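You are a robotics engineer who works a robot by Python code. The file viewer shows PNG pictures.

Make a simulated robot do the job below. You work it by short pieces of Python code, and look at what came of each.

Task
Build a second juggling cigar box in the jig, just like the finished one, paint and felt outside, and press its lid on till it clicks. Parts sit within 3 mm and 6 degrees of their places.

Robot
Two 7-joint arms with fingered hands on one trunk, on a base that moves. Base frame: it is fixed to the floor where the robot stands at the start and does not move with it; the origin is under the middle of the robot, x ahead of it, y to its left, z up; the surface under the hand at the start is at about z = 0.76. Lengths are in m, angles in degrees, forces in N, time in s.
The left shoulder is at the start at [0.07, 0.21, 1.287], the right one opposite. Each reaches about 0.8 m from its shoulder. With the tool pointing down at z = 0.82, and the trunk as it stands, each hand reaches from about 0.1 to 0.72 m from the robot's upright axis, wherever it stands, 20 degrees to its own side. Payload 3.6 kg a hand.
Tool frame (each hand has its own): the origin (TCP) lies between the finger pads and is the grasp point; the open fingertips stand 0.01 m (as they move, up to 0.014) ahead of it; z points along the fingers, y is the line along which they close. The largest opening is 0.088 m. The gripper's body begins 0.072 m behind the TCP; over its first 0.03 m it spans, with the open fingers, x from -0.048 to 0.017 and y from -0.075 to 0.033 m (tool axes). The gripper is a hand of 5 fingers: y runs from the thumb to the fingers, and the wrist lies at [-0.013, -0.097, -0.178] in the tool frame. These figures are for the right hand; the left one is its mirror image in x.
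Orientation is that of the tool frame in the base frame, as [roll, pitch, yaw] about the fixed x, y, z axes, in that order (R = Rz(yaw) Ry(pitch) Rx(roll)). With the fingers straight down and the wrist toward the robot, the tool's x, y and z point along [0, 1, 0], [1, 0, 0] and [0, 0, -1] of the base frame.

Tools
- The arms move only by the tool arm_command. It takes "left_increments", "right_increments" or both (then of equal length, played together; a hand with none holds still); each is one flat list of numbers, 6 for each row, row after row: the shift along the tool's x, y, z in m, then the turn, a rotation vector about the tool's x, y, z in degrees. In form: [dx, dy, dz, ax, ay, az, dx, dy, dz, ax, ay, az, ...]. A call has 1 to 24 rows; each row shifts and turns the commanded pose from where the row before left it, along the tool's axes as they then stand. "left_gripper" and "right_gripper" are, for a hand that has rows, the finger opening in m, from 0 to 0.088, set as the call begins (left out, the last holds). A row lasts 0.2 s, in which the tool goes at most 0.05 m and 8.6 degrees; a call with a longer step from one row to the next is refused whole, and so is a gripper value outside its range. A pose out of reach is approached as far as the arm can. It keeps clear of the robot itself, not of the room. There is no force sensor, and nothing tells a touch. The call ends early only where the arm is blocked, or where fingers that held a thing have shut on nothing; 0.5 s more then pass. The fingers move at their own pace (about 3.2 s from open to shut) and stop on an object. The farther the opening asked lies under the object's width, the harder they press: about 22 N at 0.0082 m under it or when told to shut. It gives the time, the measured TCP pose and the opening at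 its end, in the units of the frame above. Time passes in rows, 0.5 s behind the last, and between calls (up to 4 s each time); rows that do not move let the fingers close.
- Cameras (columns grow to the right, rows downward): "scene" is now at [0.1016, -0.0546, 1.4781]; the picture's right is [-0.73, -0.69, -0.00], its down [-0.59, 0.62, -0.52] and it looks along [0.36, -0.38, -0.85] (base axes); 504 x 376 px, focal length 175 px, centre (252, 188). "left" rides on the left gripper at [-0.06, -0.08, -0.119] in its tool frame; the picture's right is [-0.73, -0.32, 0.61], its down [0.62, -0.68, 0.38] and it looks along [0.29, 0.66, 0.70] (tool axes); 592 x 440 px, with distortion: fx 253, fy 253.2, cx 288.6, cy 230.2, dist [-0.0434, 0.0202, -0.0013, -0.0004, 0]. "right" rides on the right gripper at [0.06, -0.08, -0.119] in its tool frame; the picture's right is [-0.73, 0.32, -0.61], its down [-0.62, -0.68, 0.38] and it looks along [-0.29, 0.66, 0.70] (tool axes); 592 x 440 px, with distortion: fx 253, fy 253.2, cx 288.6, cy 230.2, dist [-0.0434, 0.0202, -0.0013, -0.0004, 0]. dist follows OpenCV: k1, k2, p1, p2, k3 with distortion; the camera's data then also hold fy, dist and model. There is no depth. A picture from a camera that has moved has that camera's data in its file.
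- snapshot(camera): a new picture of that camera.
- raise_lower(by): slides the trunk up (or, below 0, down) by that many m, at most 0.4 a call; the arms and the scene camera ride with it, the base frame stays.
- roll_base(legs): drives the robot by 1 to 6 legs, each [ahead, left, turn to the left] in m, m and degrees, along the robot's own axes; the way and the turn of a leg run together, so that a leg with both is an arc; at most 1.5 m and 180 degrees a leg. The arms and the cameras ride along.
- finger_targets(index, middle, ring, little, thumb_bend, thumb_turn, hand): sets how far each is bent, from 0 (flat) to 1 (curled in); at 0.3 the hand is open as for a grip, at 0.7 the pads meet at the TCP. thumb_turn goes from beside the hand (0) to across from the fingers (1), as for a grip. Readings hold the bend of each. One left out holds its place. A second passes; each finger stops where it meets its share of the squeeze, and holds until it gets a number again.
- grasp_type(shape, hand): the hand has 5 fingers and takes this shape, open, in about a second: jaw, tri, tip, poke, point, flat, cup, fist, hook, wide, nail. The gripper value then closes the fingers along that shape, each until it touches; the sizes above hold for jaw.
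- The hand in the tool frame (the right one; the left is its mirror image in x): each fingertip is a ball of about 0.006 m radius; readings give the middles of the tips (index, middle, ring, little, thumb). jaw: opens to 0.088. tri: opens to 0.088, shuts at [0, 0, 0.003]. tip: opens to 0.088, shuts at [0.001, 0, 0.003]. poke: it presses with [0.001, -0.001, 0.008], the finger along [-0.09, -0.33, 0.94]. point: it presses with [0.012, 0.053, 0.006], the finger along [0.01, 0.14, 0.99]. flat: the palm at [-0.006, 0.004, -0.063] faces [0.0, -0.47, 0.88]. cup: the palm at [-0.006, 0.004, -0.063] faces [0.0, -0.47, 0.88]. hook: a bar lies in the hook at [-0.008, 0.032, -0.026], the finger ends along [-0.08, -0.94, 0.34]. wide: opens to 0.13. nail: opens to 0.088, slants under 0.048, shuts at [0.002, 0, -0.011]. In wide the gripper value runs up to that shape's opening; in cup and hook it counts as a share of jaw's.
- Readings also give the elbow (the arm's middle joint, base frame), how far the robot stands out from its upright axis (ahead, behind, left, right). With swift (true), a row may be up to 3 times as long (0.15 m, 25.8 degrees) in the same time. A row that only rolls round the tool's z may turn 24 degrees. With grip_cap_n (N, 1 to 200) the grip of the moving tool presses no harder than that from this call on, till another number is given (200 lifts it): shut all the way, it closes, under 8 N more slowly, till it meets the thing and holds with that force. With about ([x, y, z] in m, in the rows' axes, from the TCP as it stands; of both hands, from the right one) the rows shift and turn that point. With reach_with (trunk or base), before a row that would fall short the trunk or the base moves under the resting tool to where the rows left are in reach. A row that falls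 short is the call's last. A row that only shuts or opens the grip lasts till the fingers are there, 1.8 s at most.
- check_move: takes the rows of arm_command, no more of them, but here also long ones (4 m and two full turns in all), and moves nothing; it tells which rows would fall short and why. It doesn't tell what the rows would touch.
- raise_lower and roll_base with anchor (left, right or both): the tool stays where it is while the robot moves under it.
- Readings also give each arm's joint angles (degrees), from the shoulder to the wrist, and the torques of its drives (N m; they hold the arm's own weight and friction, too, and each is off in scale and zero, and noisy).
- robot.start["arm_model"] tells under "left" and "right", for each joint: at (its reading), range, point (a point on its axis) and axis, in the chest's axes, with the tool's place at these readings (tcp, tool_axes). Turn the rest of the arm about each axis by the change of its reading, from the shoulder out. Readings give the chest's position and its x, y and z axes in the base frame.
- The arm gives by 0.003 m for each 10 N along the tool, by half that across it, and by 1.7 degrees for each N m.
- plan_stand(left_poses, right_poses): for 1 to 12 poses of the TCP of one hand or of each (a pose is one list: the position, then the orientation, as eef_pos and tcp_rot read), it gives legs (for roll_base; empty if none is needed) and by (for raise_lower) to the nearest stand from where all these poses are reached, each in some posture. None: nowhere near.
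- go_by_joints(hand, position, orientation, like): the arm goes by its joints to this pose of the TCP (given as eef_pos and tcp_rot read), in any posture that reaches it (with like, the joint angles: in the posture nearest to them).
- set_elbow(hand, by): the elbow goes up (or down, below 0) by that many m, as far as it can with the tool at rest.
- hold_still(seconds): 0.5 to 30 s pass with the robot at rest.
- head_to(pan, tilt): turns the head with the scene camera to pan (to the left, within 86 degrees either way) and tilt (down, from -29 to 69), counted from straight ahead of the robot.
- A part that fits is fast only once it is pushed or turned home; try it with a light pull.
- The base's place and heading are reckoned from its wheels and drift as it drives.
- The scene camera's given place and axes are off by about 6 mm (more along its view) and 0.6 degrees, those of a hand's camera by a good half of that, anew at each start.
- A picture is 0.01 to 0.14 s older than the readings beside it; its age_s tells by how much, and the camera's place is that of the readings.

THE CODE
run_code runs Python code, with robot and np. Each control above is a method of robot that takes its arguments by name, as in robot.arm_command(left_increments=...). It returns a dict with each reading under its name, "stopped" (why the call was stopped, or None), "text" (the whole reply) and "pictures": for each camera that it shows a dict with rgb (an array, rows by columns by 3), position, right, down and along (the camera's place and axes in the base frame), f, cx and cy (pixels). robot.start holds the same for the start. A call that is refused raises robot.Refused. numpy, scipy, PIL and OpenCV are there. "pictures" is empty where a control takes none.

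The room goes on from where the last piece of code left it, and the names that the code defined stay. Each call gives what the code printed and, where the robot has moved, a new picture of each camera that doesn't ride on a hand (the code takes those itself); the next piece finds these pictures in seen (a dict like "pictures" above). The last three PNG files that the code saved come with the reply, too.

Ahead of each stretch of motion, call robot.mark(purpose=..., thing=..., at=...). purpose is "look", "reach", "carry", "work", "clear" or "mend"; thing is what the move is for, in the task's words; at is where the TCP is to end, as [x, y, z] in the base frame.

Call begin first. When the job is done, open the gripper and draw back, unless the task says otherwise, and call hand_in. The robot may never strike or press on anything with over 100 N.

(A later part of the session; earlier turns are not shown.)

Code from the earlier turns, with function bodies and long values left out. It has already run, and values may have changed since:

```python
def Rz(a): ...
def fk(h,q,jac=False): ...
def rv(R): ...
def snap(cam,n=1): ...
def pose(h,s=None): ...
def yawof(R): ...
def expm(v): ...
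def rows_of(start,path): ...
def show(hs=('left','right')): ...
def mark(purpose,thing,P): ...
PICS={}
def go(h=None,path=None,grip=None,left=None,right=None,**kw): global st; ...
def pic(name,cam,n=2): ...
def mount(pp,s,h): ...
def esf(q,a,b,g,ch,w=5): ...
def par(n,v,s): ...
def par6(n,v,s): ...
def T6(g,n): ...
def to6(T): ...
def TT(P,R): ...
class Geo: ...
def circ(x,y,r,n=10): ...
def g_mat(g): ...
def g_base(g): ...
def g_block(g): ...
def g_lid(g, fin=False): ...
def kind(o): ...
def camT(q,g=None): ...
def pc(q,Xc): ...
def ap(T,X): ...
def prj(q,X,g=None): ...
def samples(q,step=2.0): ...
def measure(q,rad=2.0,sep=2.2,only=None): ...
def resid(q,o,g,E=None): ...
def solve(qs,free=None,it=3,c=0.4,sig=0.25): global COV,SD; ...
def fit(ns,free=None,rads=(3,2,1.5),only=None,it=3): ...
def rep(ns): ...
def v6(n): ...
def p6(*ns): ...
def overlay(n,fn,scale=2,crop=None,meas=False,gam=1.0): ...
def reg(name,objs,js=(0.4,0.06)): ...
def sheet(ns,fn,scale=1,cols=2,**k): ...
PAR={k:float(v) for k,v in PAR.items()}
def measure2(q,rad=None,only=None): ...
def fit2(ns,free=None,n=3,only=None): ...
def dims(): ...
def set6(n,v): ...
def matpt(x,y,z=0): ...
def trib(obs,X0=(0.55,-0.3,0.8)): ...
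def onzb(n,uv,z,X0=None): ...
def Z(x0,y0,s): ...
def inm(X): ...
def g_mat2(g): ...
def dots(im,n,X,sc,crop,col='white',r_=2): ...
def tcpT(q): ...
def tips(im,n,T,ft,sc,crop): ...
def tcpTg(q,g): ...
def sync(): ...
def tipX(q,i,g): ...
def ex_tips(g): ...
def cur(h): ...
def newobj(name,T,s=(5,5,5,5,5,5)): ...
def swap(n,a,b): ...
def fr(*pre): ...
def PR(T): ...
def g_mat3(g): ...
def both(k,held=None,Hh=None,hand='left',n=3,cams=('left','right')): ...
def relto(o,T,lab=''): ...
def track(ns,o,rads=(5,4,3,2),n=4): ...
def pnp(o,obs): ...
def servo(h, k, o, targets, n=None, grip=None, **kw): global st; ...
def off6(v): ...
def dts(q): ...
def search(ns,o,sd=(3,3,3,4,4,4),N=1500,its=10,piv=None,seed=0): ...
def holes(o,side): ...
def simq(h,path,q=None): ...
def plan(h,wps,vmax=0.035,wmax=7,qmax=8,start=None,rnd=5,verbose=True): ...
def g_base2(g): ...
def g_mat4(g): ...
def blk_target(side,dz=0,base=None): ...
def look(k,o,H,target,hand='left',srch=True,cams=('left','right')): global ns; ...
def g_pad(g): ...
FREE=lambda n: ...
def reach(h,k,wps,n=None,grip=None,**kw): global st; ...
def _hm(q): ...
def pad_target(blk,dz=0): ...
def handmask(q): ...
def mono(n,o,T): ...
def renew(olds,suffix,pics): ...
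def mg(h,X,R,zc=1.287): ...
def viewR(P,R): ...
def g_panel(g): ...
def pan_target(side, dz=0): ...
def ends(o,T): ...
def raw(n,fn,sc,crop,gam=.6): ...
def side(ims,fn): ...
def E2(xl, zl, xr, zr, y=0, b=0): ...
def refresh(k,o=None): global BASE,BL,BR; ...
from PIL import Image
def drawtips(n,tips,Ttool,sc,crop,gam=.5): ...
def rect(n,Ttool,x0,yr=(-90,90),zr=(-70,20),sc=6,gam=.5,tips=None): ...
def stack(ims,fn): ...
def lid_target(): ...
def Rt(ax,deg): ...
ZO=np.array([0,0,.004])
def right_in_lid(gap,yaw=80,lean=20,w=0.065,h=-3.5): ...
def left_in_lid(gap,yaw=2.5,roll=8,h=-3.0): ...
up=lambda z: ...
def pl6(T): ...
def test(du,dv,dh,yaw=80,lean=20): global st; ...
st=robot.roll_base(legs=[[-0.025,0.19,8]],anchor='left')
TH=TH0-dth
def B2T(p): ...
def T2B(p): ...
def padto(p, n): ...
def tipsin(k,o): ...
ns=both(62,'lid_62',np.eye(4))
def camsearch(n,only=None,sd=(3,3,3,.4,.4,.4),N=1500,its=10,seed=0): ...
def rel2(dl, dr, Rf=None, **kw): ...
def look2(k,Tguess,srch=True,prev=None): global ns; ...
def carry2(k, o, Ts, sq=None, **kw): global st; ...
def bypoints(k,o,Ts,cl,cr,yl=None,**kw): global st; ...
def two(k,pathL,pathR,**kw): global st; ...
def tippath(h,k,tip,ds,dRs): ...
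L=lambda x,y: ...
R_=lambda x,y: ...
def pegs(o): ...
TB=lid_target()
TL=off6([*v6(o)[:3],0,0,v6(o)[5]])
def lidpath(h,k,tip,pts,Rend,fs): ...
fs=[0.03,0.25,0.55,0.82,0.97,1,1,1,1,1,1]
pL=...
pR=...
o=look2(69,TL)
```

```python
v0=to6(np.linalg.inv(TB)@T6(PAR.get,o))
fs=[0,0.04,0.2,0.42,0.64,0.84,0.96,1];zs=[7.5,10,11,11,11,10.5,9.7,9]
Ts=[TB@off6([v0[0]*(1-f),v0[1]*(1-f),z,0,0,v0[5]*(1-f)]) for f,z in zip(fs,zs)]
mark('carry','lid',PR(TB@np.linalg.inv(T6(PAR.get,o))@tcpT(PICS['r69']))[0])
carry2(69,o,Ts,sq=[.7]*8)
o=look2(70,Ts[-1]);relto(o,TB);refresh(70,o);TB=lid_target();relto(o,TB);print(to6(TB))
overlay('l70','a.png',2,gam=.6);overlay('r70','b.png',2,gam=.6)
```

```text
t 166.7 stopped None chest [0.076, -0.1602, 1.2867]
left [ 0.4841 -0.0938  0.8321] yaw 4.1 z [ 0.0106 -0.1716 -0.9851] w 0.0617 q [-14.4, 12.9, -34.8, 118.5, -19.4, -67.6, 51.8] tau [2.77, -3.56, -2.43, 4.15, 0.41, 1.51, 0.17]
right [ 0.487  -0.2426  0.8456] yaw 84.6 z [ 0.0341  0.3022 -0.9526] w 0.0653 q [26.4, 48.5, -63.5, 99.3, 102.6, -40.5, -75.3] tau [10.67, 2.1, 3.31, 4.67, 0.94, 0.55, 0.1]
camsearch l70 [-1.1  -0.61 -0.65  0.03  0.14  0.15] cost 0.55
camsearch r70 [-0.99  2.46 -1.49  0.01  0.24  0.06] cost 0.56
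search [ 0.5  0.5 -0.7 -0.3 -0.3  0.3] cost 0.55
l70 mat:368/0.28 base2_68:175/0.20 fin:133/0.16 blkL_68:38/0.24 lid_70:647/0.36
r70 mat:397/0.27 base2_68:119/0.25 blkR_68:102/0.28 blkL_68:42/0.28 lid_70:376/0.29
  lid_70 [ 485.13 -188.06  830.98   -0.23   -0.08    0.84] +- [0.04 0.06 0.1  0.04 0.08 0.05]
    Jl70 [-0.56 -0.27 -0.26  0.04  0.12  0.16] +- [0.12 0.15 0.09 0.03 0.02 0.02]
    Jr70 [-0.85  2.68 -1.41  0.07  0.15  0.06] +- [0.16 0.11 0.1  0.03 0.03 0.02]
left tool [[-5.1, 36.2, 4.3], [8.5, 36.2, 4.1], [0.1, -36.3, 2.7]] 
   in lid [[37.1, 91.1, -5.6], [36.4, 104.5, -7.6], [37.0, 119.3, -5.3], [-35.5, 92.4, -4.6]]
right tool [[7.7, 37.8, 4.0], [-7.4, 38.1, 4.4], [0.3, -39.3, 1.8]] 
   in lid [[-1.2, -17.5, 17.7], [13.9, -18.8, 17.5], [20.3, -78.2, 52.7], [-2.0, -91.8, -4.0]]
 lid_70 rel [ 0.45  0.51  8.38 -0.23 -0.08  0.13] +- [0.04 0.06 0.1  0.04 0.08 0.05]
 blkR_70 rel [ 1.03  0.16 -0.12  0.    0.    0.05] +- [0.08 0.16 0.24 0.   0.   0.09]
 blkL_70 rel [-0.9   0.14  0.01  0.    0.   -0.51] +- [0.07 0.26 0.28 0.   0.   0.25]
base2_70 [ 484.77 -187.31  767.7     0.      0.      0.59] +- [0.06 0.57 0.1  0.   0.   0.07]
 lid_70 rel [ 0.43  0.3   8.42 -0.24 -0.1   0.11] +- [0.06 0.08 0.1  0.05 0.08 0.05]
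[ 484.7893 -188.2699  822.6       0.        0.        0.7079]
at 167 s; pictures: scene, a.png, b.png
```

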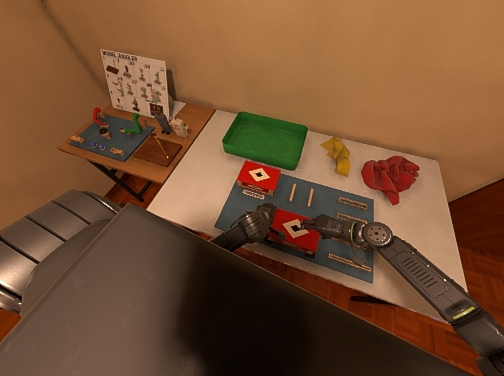

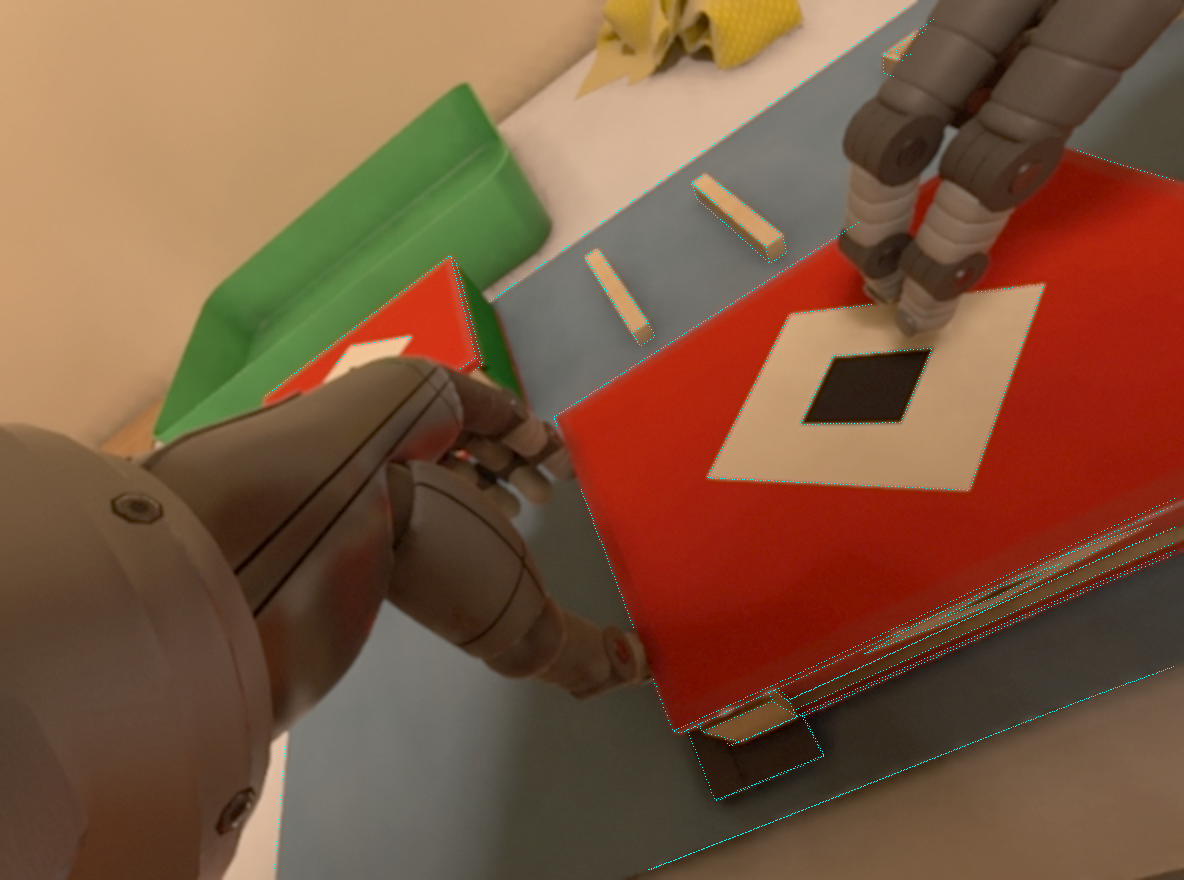

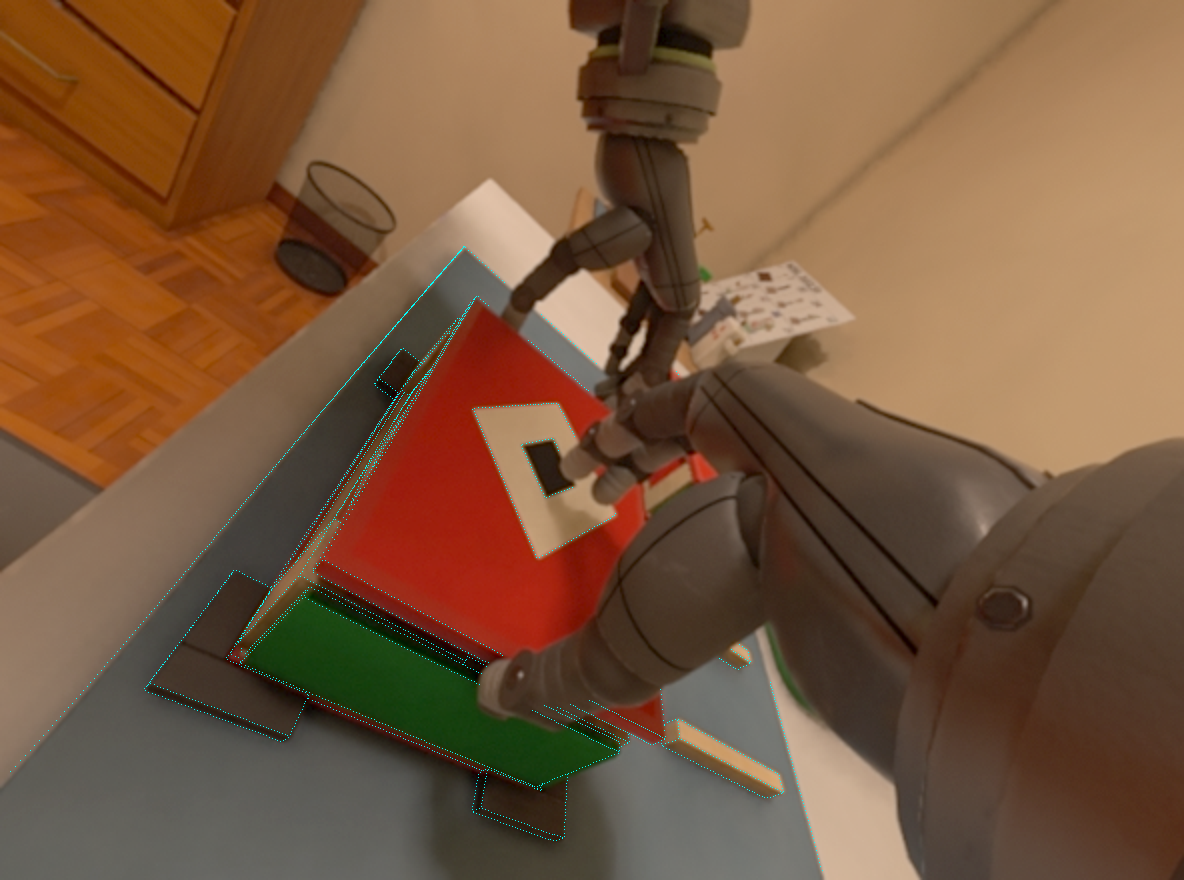

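```python
Ts=[TB@off6([-0.05,0.1,z,0,0,-0.05]) for z in(7.2,5.5,3.8,2.3)]
carry2(70,o,Ts)
o=look2(71,Ts[-1]);relto(o,TB)
overlay('l71','a.png',2,gam=.6);raw('r71','b.png',4,(40,120,400,430),gam=.6)
```

```text
t 168.2 stopped None chest [0.076, -0.1601, 1.2867]
left [ 0.4819 -0.0935  0.8277] yaw 4.2 z [ 0.0105 -0.1664 -0.986 ] w 0.059 q [-14.6, 12.8, -34.8, 117.5, -19.7, -66.7, 52.2] tau [2.99, -3.41, -3.09, 4.68, 0.65, 1.81, 0.21]
right [ 0.486  -0.2425  0.839 ] yaw 84.3 z [ 0.0323  0.3073 -0.9511] w 0.0652 q [25.8, 47.9, -63.2, 97.8, 103.6, -40.8, -77.1] tau [10.89, 1.5, 3.36, 4.84, 1.03, 0.59, 0.17]
camsearch l71 [-1.18 -0.83  0.73 -0.    0.06  0.05] cost 0.56
camsearch r71 [-1.86  1.01 -1.21  0.05  0.28  0.08] cost 0.56
search [ 0.2  0.1  0.6 -0.1 -0.8  0.3] cost 0.56
l71 mat:374/0.39 base2_70:178/0.24 fin:148/0.13 blkL_70:36/0.22 lid_71:628/0.32
r71 mat:415/0.25 base2_70:118/0.24 fin:8/0.34 blkR_70:70/0.22 blkL_70:37/0.22 lid_71:340/0.25
  lid_71 [ 485.05 -187.94  825.6     0.04   -0.48    1.03] +- [0.04 0.06 0.1  0.04 0.08 0.05]
    Jl71 [-1.06 -0.36  1.05  0.01  0.08  0.1 ] +- [0.12 0.15 0.08 0.03 0.02 0.02]
    Jr71 [-1.48  1.1  -1.1   0.07  0.15  0.07] +- [0.18 0.12 0.1  0.03 0.04 0.02]
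left tool [[-4.9, 36.7, 2.8], [8.5, 36.2, 4.1], [0.0, -37.4, 1.7]] 
   in lid [[37.5, 91.4, -4.9], [36.3, 104.3, -8.4], [36.9, 119.1, -6.2], [-36.7, 92.5, -3.7]]
right tool [[7.7, 37.8, 4.0], [-7.4, 38.1, 4.4], [0.0, -38.3, 2.3]] 
   in lid [[-0.8, -18.3, 17.8], [14.3, -19.7, 17.4], [20.8, -79.1, 52.5], [-1.7, -91.6, -4.1]]
 lid_71 rel [ 0.26  0.33  3.    0.04 -0.48  0.32] +- [0.04 0.06 0.1  0.04 0.08 0.05]
at 168 s; pictures: scene, a.png, b.png
```

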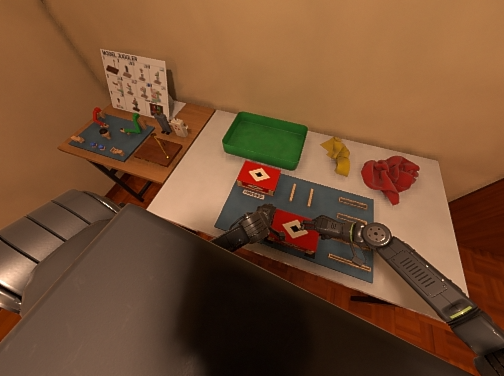

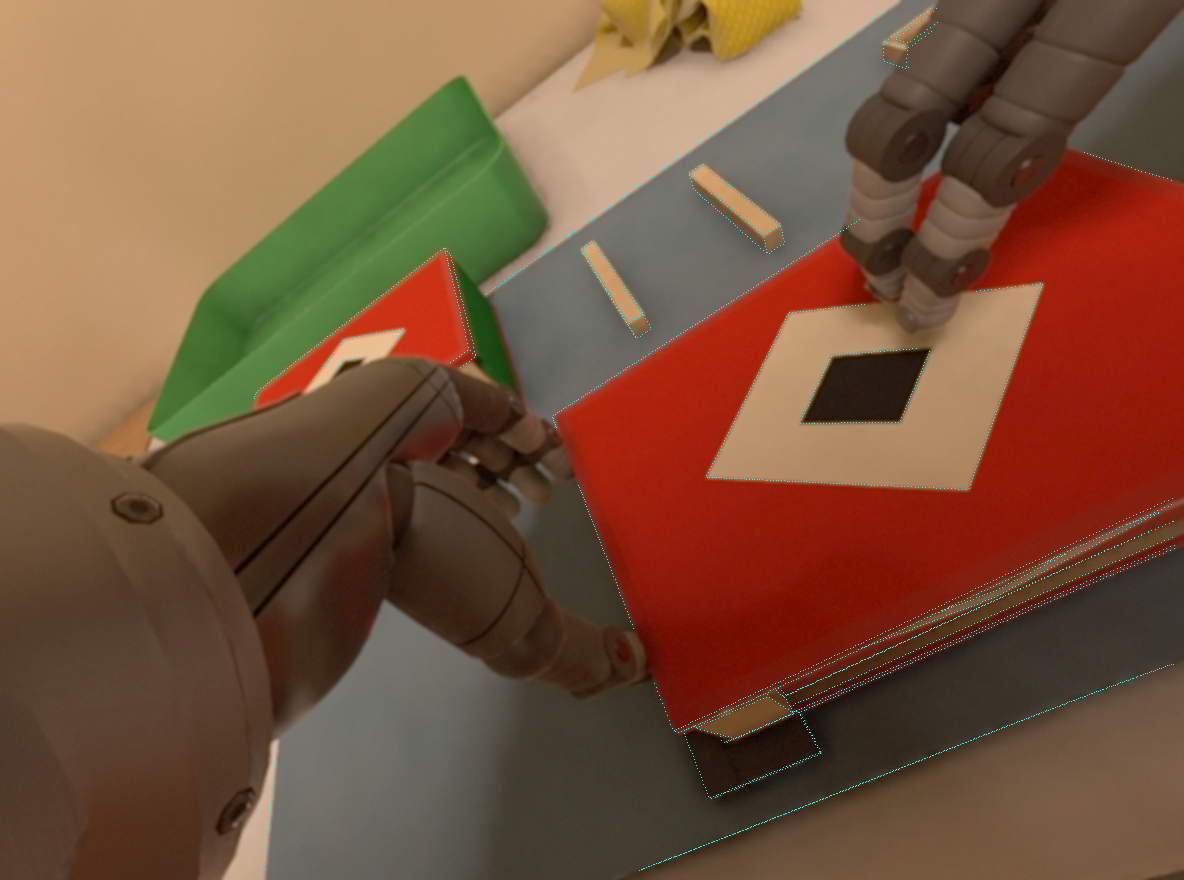

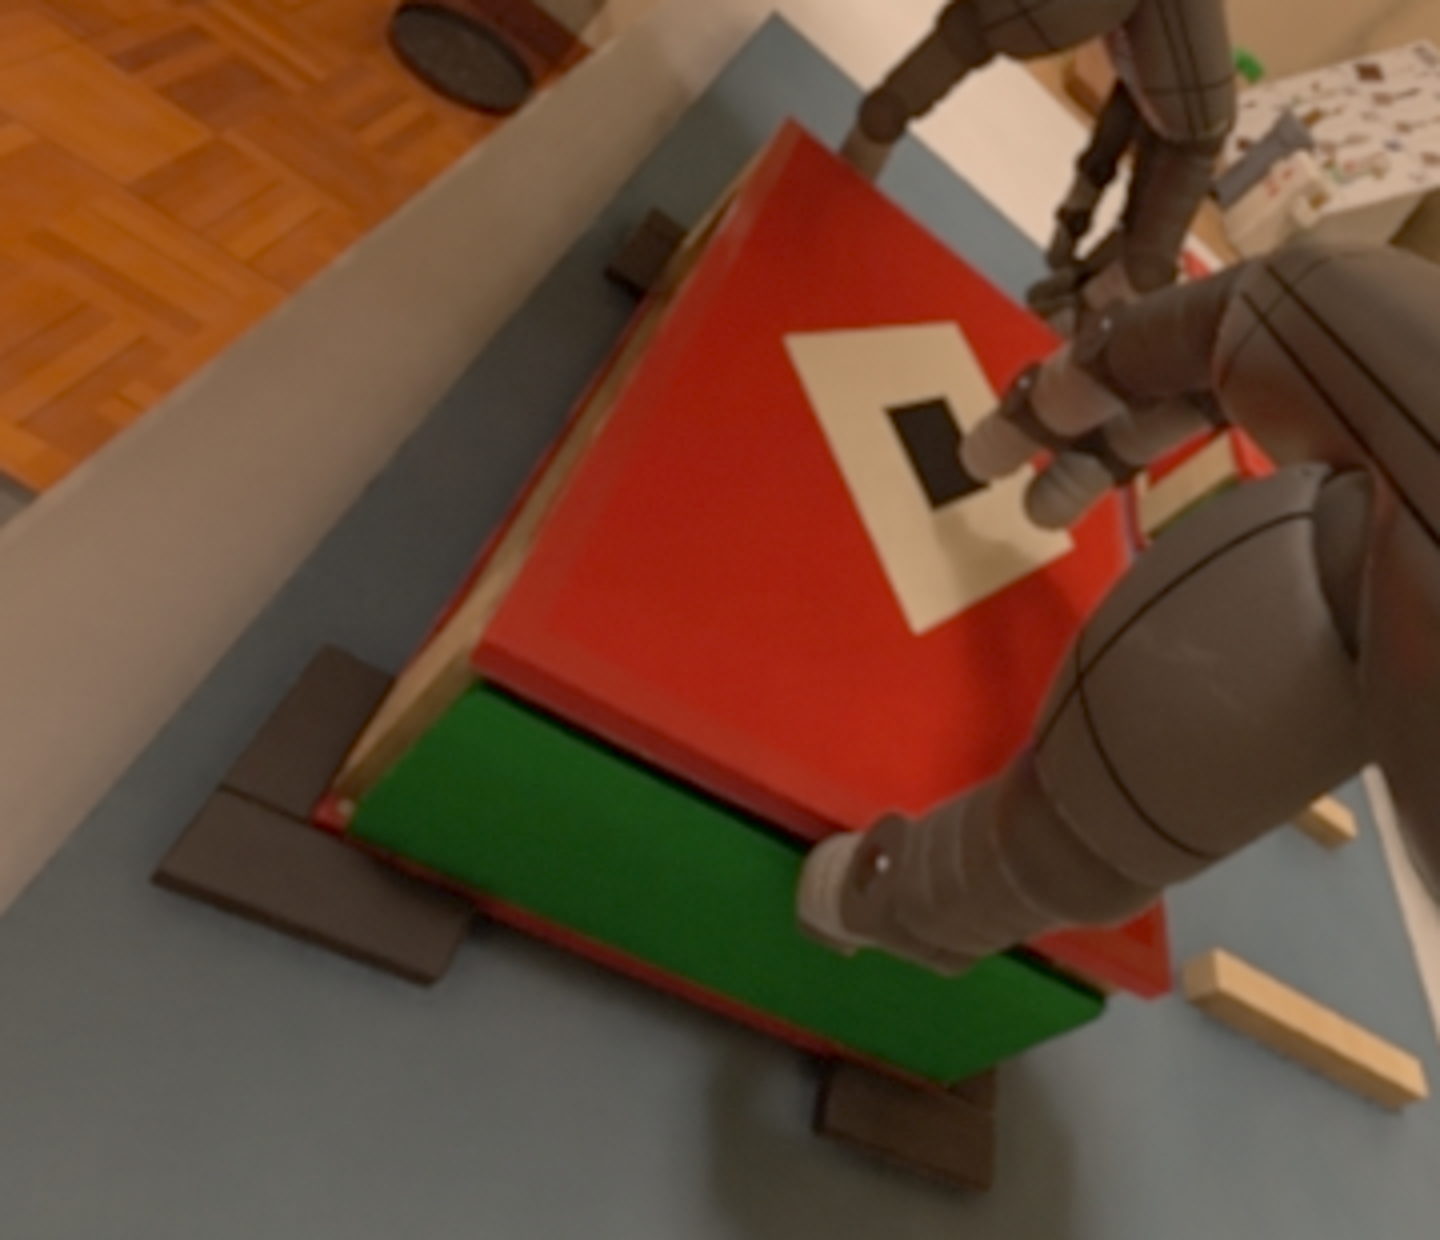

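```python
mark('clear','lid',pose('right')[0]+[0,-0.016,0])
rel2([(0,.7,-.8),(0,2.5,-1),(0,5.5,-1),(0,10,-1),(0,13,-0.5)],[(0,-1.5,-.8),(0,-4.5,-1),(0,-8.5,-1),(0,-13,-1),(0,-16,-0.5)],TB[:3,:3],right_gripper=0.072,left_gripper=0.064)
o=look2(72,up(.0015)@TB);relto(o,TB)
overlay('l72','a.png',2,gam=.6);raw('r72','b.png',4,(40,120,400,430),gam=.6)
```

```text
t 169.7 stopped None chest [0.0759, -0.1601, 1.2867]
left [ 0.4831 -0.0819  0.8277] yaw 3.9 z [ 0.01   -0.1716 -0.9851] w 0.0647 q [-15.2, 14.5, -33.6, 118.4, -18.0, -65.8, 51.9] tau [2.75, -0.38, 0.83, 3.85, -0.31, 0.46, 0.08]
right [ 0.4861 -0.2557  0.8388] yaw 84.4 z [ 0.0305  0.3108 -0.95  ] w 0.0718 q [24.7, 49.1, -61.6, 97.1, 106.2, -42.1, -80.2] tau [10.77, 5.37, 3.24, 2.9, 0.45, 0.29, 0.02]
camsearch l72 [ 0.28 -0.96 -0.96  0.01  0.01  0.  ] cost 0.55
camsearch r72 [-1.13  3.48 -2.04  0.1   0.17 -0.02] cost 0.52
search [-0.2 -0.5  0.1  0.3  0.3  0.4] cost 0.49
l72 mat:385/0.38 base2_70:165/0.28 fin:163/0.17 blkL_70:25/0.39 lid_72:648/0.36
r72 mat:407/0.17 base2_70:101/0.25 fin:15/0.80 blkR_70:63/0.16 blkL_70:37/0.28 lid_72:319/0.26
  lid_72 [ 484.91 -188.43  823.95    0.12    0.2     0.9 ] +- [0.04 0.08 0.1  0.05 0.09 0.05]
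    Jl72 [-0.39 -0.48 -0.36  0.07  0.2   0.11] +- [0.14 0.16 0.09 0.03 0.03 0.02]
    Jr72 [-0.62  3.39 -1.97  0.03  0.08  0.05] +- [0.19 0.13 0.11 0.03 0.04 0.02]
left tool [[-4.6, 38.7, 3.2], [9.4, 38.0, 2.7], [-0.1, -39.0, 2.3]] 
   in lid [[40.2, 103.4, -3.5], [38.8, 117.2, -5.4], [38.5, 130.2, -5.1], [-37.6, 103.9, -3.4]]
right tool [[7.2, 41.7, 3.9], [-6.9, 42.4, 4.0], [0.4, -41.5, 1.8]] 
   in lid [[-0.8, -28.2, 19.9], [13.3, -29.1, 20.1], [19.7, -92.7, 53.4], [-2.9, -108.2, -4.1]]
 lid_72 rel [ 0.12 -0.16  1.35  0.12  0.2   0.2 ] +- [0.04 0.08 0.1  0.05 0.09 0.05]
at 170 s; pictures: scene, a.png, b.png
```

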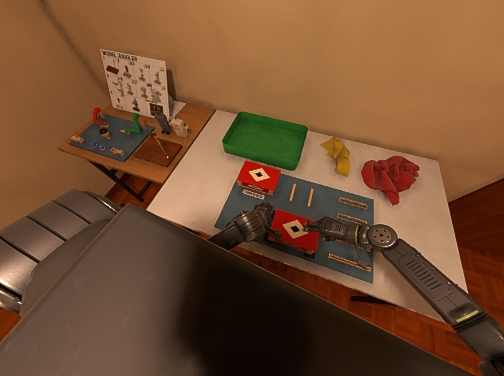

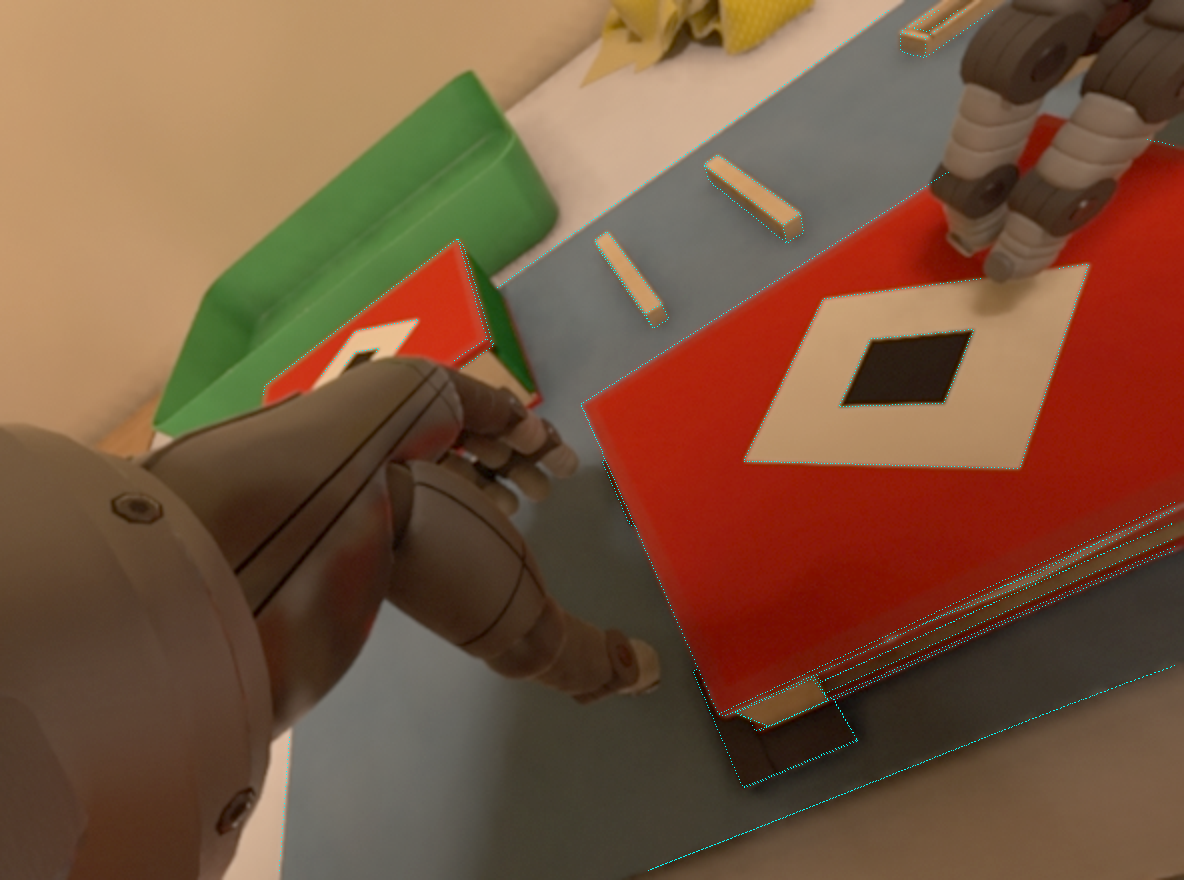

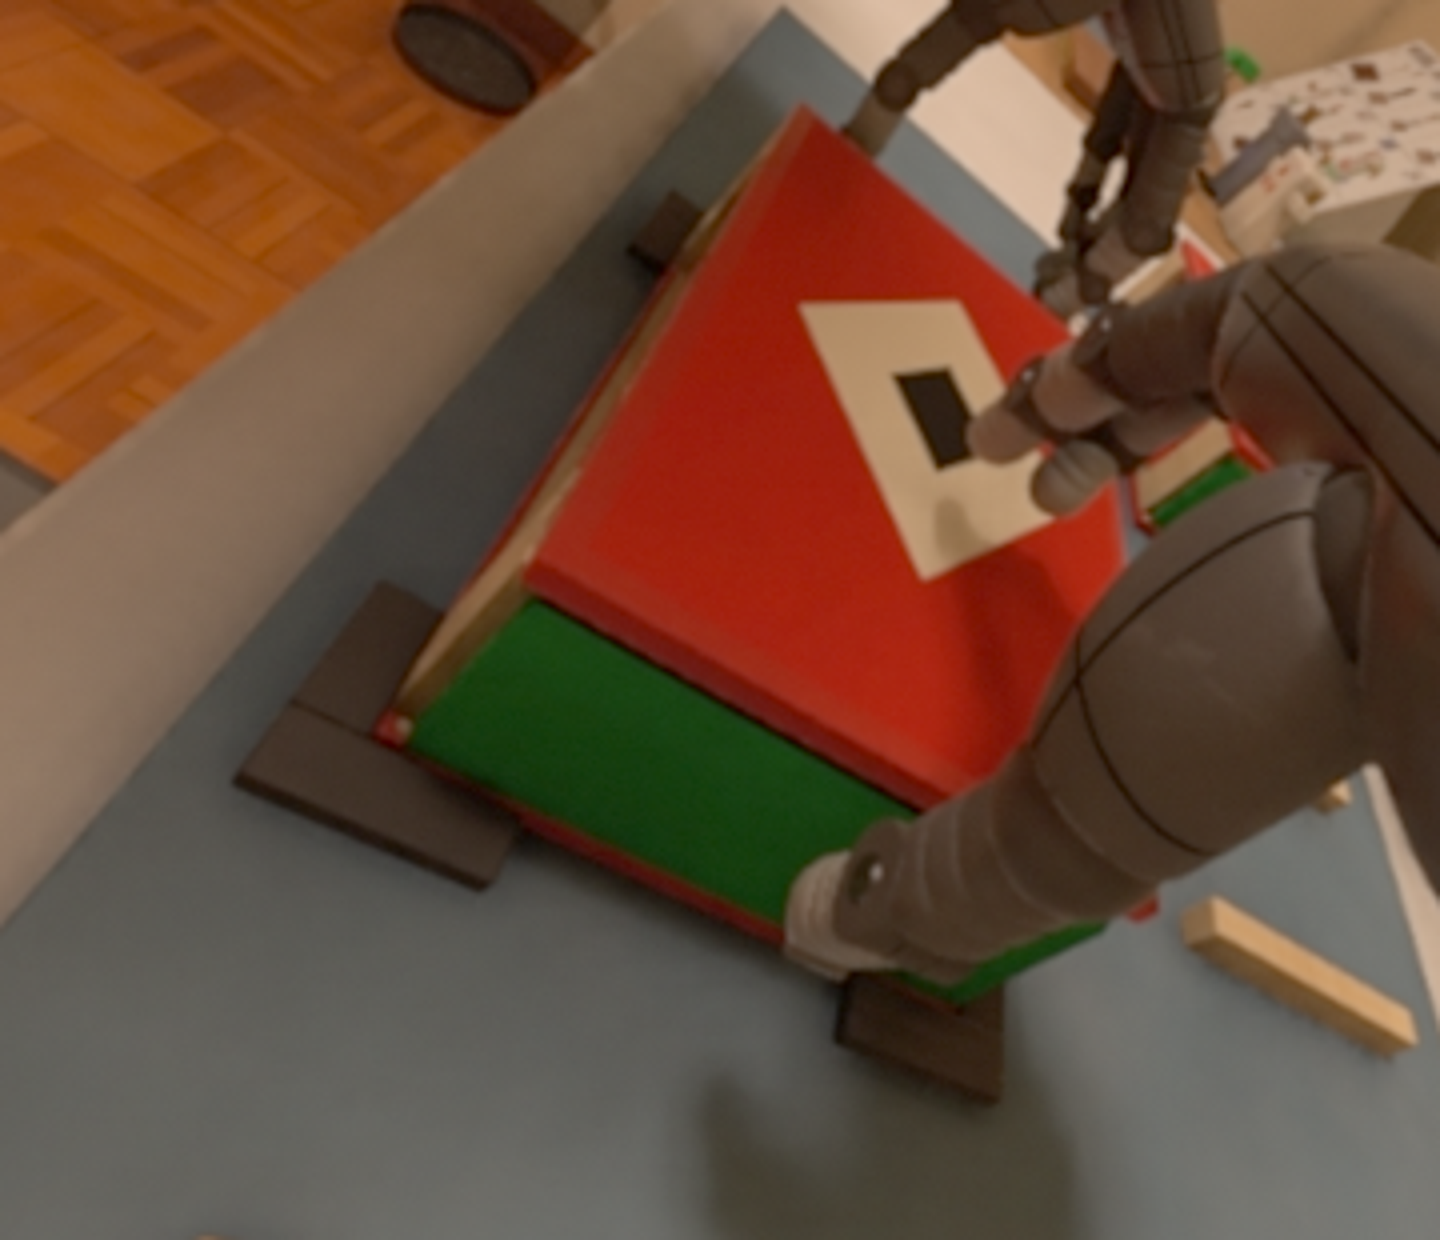

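```python
TL=off6([*v6(o)[:3],0,0,v6(o)[5]])
fs=[0.05,0.3,0.6,0.9,1,1,1,1,1,1,1]
pL=lidpath('left',72,(-2.3,0,2.8),[(1,104,6),(1,101,16),(0.5,88,18),(0,73,16),(0,67,11),(0,67,6.5),(0,67,4),(0,67,1.5),(0,67,-1),(0,67,-3),(0,67,-3)],PR(TL@left_in_lid(0,1,3))[1],fs)
pR=lidpath('right',72,(0.3,-42,2.3),[(-2.5,-108,6),(-2,-103,16),(-1,-89,18),(0,-74,16),(0,-68,11),(0,-68,6.5),(0,-68,3.8),(0,-68,1),(0,-68,-1.7),(0,-68,-4),(0,-68,-4)],PR(TL@right_in_lid(0,81,10))[1],fs)
two(72,pL,pR,check=True)
mark('work','lid',pR[-1][0])
tau0={h:np.array(st[h+'_joint torques']) for h in('left','right')}
two(72,pL,pR)
o=look2(73,TB);relto(o,TB)
def force(h,ref):
    q=np.array(st[h+'_joint angles']);J=fk(h,q,True)[3];d=np.array(st[h+'_joint torques'])-np.array(ref)
    F=np.linalg.lstsq(J[:3].T,d,rcond=None)[0];return np.round(Rz(TH).T@np.array(st['chest axes']).T@F,1)
for h in('left','right'): print(h,'force',force(h,PICS['l68']['st'][h+'_joint torques']))
overlay('l73','a.png',2,gam=.6);raw('r73','b.png',4,(40,120,400,430),gam=.6)
```

```text
left from [  1.4 103.7  -3.3] turn [0.1 6.9 2. ]
right from [  -2.9 -108.5   -4.9] turn [ 8.3 -0.5  2.4]
every row is in reach
left fingertips at the last pose, as now bent (base frame): [[0.443, -0.301, 0.825], [0.447, -0.288, 0.824], [0.452, -0.275, 0.827], [0.458, -0.264, 0.838], [0.372, -0.271, 0.825]]
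right fingertips at the last pose, as now bent (base frame): [[0.396, -0.336, 0.837], [0.409, -0.343, 0.838], [0.394, -0.399, 0.879], [0.401, -0.405, 0.884], [0.362, -0.412, 0.825]]
t 172.3 stopped None chest [0.0723, -0.1585, 1.2882]
left [ 0.4822 -0.118   0.8362] yaw 1.7 z [ 0.0156 -0.0536 -0.9984] w 0.0635 q [-10.9, 7.6, -39.8, 114.6, -26.9, -73.5, 49.1] tau [-3.04, 0.7, -1.14, -2.26, 1.08, -1.81, 0.0]
right [ 0.4917 -0.213   0.8425] yaw 81.8 z [ 0.023   0.1478 -0.9888] w 0.0748 q [33.4, 44.3, -71.7, 102.4, 80.4, -39.3, -49.0] tau [4.03, 7.26, -1.38, -2.88, -1.02, -0.71, -0.41]
camsearch l73 [-0.72 -0.63  0.83  0.22 -0.01  0.15] cost 0.66
camsearch r73 [-1.69  3.14 -0.48  0.09  0.37  0.13] cost 0.48
search [ 0.1  0.1 -0.5 -0.2 -0.1 -0.1] cost 0.59
l73 mat:188/0.22 base2_70:181/0.24 fin:49/0.55 blkR_70:9/1.19 blkL_70:40/0.30 lid_73:605/0.27
r73 mat:351/0.22 base2_70:163/0.29 blkR_70:56/0.21 blkL_70:37/0.36 lid_73:599/0.36
  lid_73 [ 485.13 -188.02  822.05   -0.02    0.34    0.7 ] +- [0.05 0.07 0.15 0.05 0.08 0.05]
    Jl73 [-0.8  -0.09  1.07  0.22  0.04  0.15] +- [0.18 0.16 0.1  0.04 0.04 0.03]
    Jr73 [-1.25  3.44 -0.83  0.15  0.2   0.06] +- [0.21 0.14 0.08 0.03 0.04 0.02]
left tool [[-4.6, 38.7, 3.2], [9.6, 38.5, 1.7], [-0.1, -39.0, 2.3]] 
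   in lid [[37.9, 65.8, 7.7], [37.4, 80.1, 8.4], [37.0, 92.8, 9.3], [-39.9, 68.8, 6.9]]
right tool [[7.2, 41.7, 3.9], [-6.9, 42.4, 4.0], [0.5, -43.1, 3.2]] 
   in lid [[5.8, 16.1, 18.3], [19.8, 14.6, 18.5], [24.3, -43.0, 61.5], [-0.4, -67.9, 6.0]]
 lid_73 rel [ 0.35  0.25 -0.55 -0.02  0.34 -0.01] +- [0.05 0.07 0.15 0.05 0.08 0.05]
left force [ -2.4   0.7 -16.1]
right force [  0.8  -0.6 -20. ]
at 172 s; pictures: scene, a.png, b.png
```

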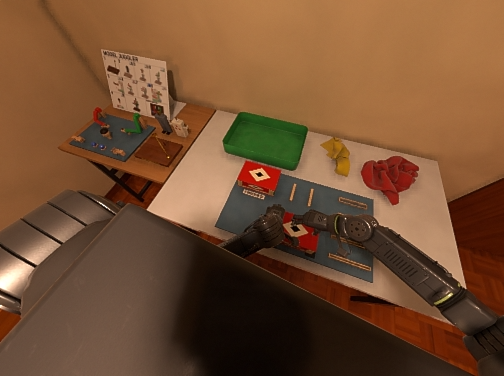

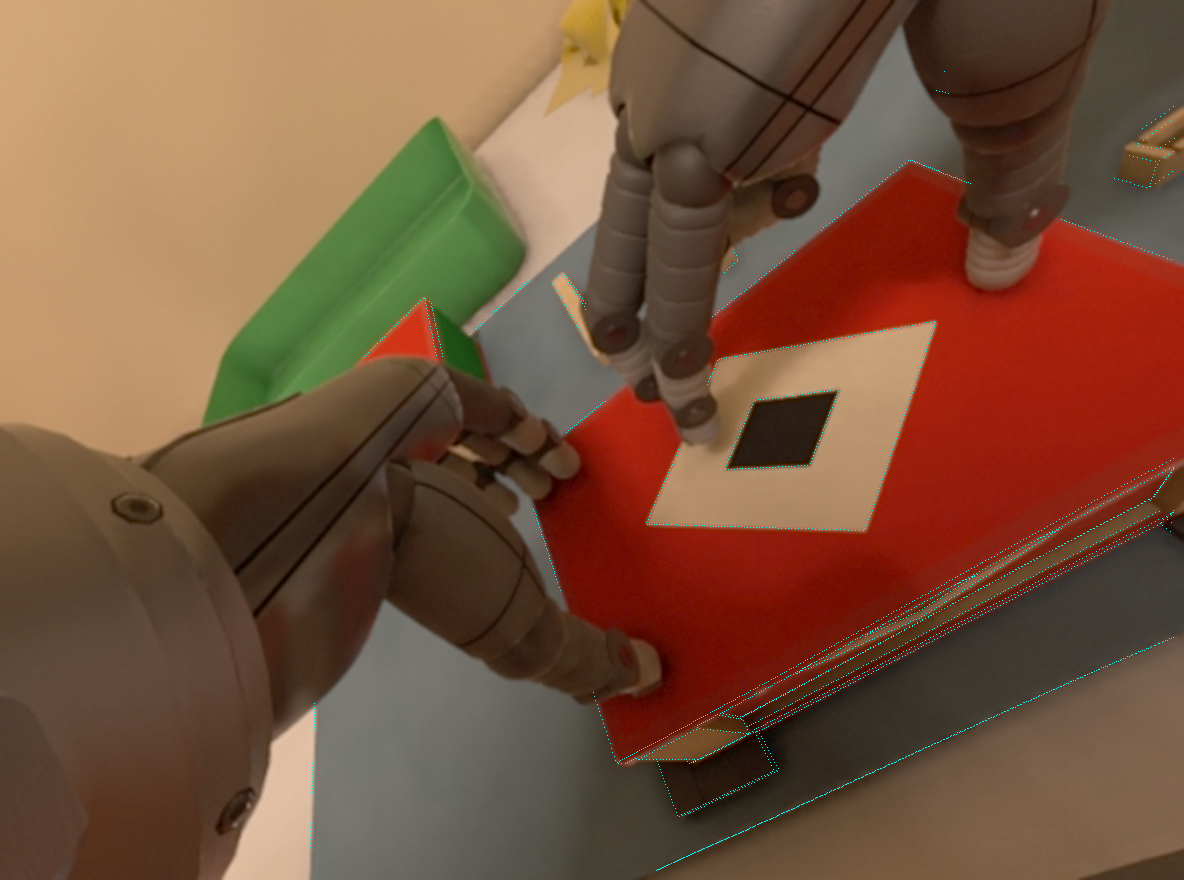

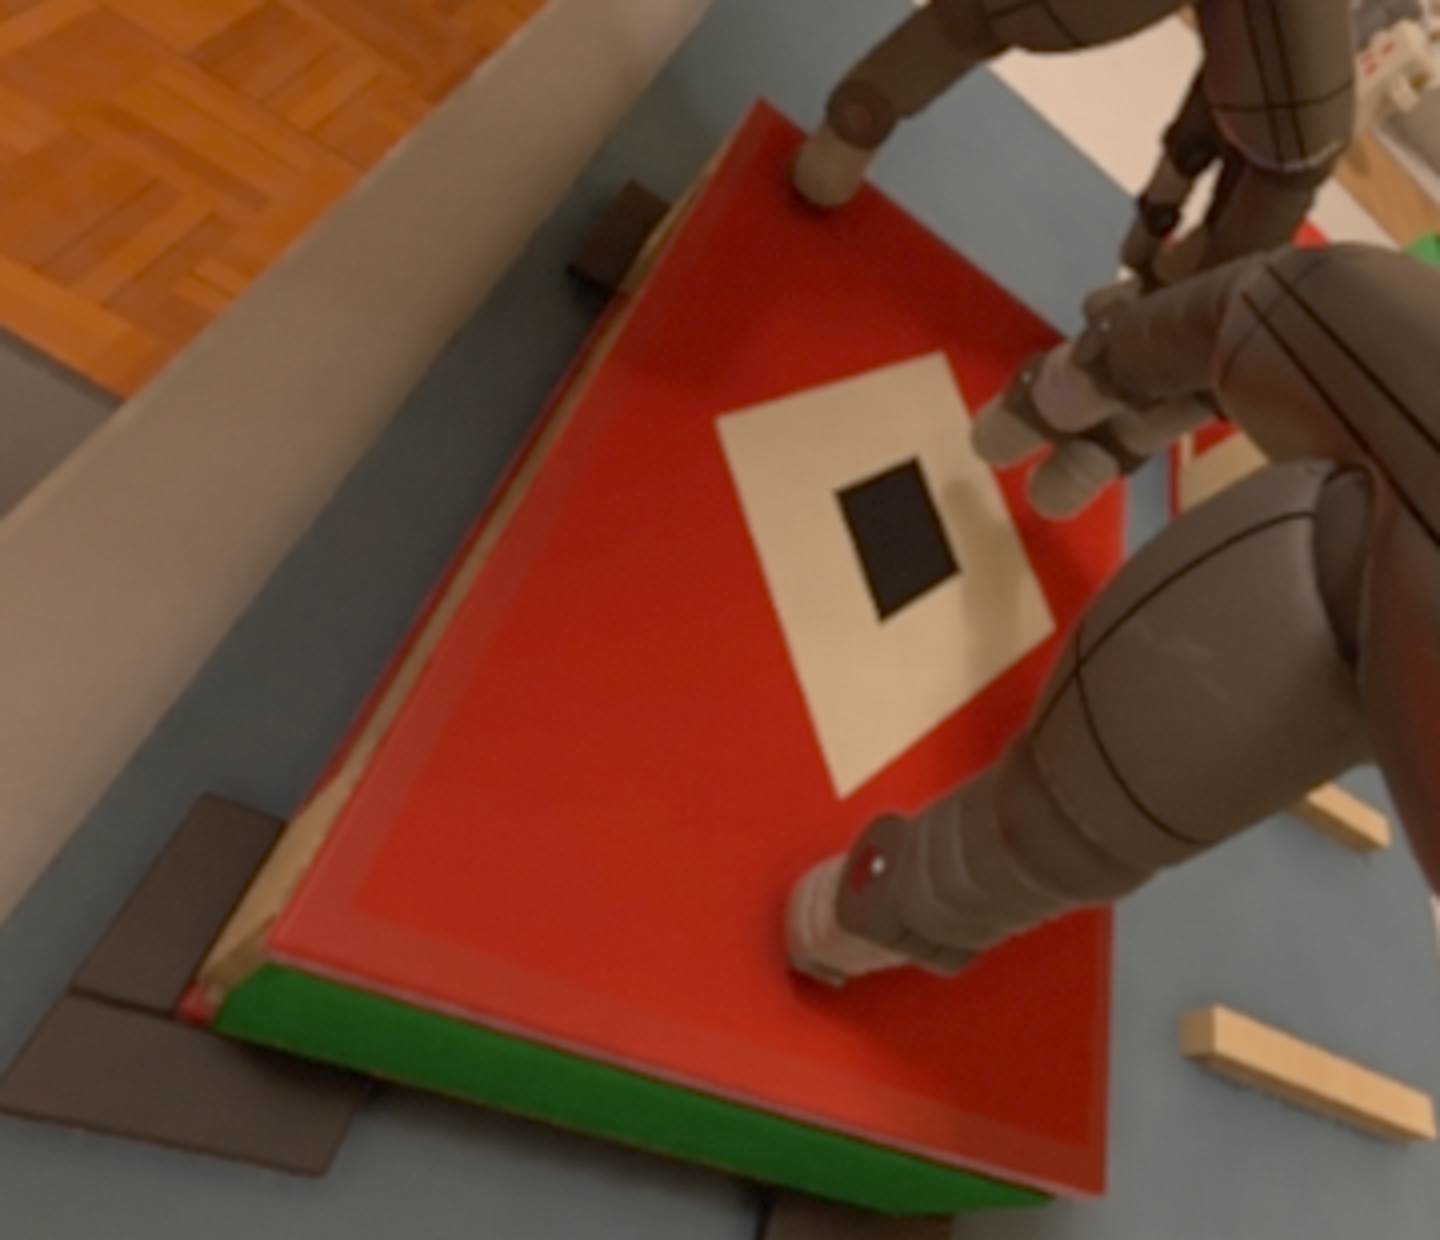

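```python
TL=off6([*v6(o)[:2],822.5,0,0,v6(o)[5]])
# the commanded tips stand lower than the measured ones by the arms' give
giveL=(823.95-3)-(822.05+7.3);giveR=(823.95-4)-(822.05+6.9);print(giveL,giveR)
fs=[0,0,0,0.25,0.6,0.9,1,1,1]
ptsL=[(0,67,2),(0,67,8),(0,68,14),(0,78,17),(0,92,17),(0,100,14),(0,101.5,7),(0,101,0),(0,99.5,-2.5)]
ptsR=[(0,-68,1),(0,-68,8),(0,-69,14),(0,-79,17),(0,-93,17),(0,-101,14),(0,-102.5,7),(0,-102,0),(0,-100.5,-2.0)]
pL=lidpath('left',73,(-2.3,0,2.8),[(x,y,z-giveL) for x,y,z in ptsL],PR(TL@left_in_lid(0,3.2,8))[1],fs)
pR=lidpath('right',73,(0.3,-42,2.3),[(x,y,z-giveR) for x,y,z in ptsR],PR(TL@right_in_lid(0,83,17))[1],fs)
mark('work','lid',pR[-1][0]+[0,0,giveR/1000])
two(73,pL,pR)
o=look2(74,TB,prev=72);relto(o,TB)
overlay('l74','a.png',2,gam=.6);raw('r74','b.png',4,(40,120,400,430),gam=.6)
```

```text
-8.399999999999864 -8.999999999999886
left from [-0.8 67.4  6.7] turn [ 0.5 -4.9 -2.1]
right from [ -0.  -66.9   6.6] turn [-8.2  0.7 -1.8]
t 174.5 stopped None chest [0.075, -0.1602, 1.2878]
left [ 0.4818 -0.0875  0.8269] yaw 3.6 z [-0.0003 -0.1308 -0.9914] w 0.0637 q [-14.2, 13.2, -34.9, 117.7, -19.9, -68.4, 51.0] tau [3.04, -1.02, 0.23, 3.85, -0.4, 0.6, 0.09]
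right [ 0.49   -0.2516  0.8392] yaw 83.8 z [ 0.0275  0.3045 -0.9521] w 0.0711 q [26.4, 48.5, -63.5, 96.9, 105.5, -41.1, -78.1] tau [10.4, 4.28, 3.58, 2.57, 0.38, 0.38, 0.09]
camsearch l74 [-1.24  0.37  0.06  0.07  0.09  0.08] cost 0.58
camsearch r74 [ 0.06  1.89 -2.13  0.09  0.13  0.14] cost 0.55
search [-0.   0.1  0.4  0.3  0.2  0.3] cost 0.52
l74 mat:361/0.38 base2_70:158/0.25 fin:148/0.14 blkL_70:26/0.25 lid_74:663/0.30
r74 mat:377/0.19 base2_70:104/0.33 fin:16/0.52 blkR_70:68/0.18 blkL_70:34/0.36 lid_74:368/0.28
  lid_74 [ 485.1  -188.04  822.64    0.07    0.11    0.88] +- [0.04 0.06 0.1  0.05 0.09 0.05]
    Jl74 [-1.21  0.63  0.27  0.03  0.16  0.1 ] +- [0.13 0.15 0.09 0.03 0.03 0.02]
    Jr74 [-0.17  1.91 -1.59  0.05  0.1   0.11] +- [0.2  0.13 0.1  0.03 0.04 0.02]
left tool [[-4.6, 38.7, 3.2], [8.5, 38.2, 3.7], [0.9, -38.1, 2.7]] 
   in lid [[39.0, 98.4, -2.1], [37.9, 111.3, -4.4], [37.5, 125.4, -2.7], [-37.9, 100.4, -1.7]]
right tool [[7.2, 41.7, 3.9], [-6.9, 42.4, 4.0], [0.0, -42.5, 2.2]] 
   in lid [[3.2, -22.1, 22.0], [17.3, -23.2, 22.0], [22.7, -86.7, 56.0], [0.4, -103.0, -2.4]]
 lid_74 rel [0.32 0.22 0.04 0.07 0.11 0.17] +- [0.04 0.06 0.1  0.05 0.09 0.05]
at 175 s; pictures: scene, a.png, b.png
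```

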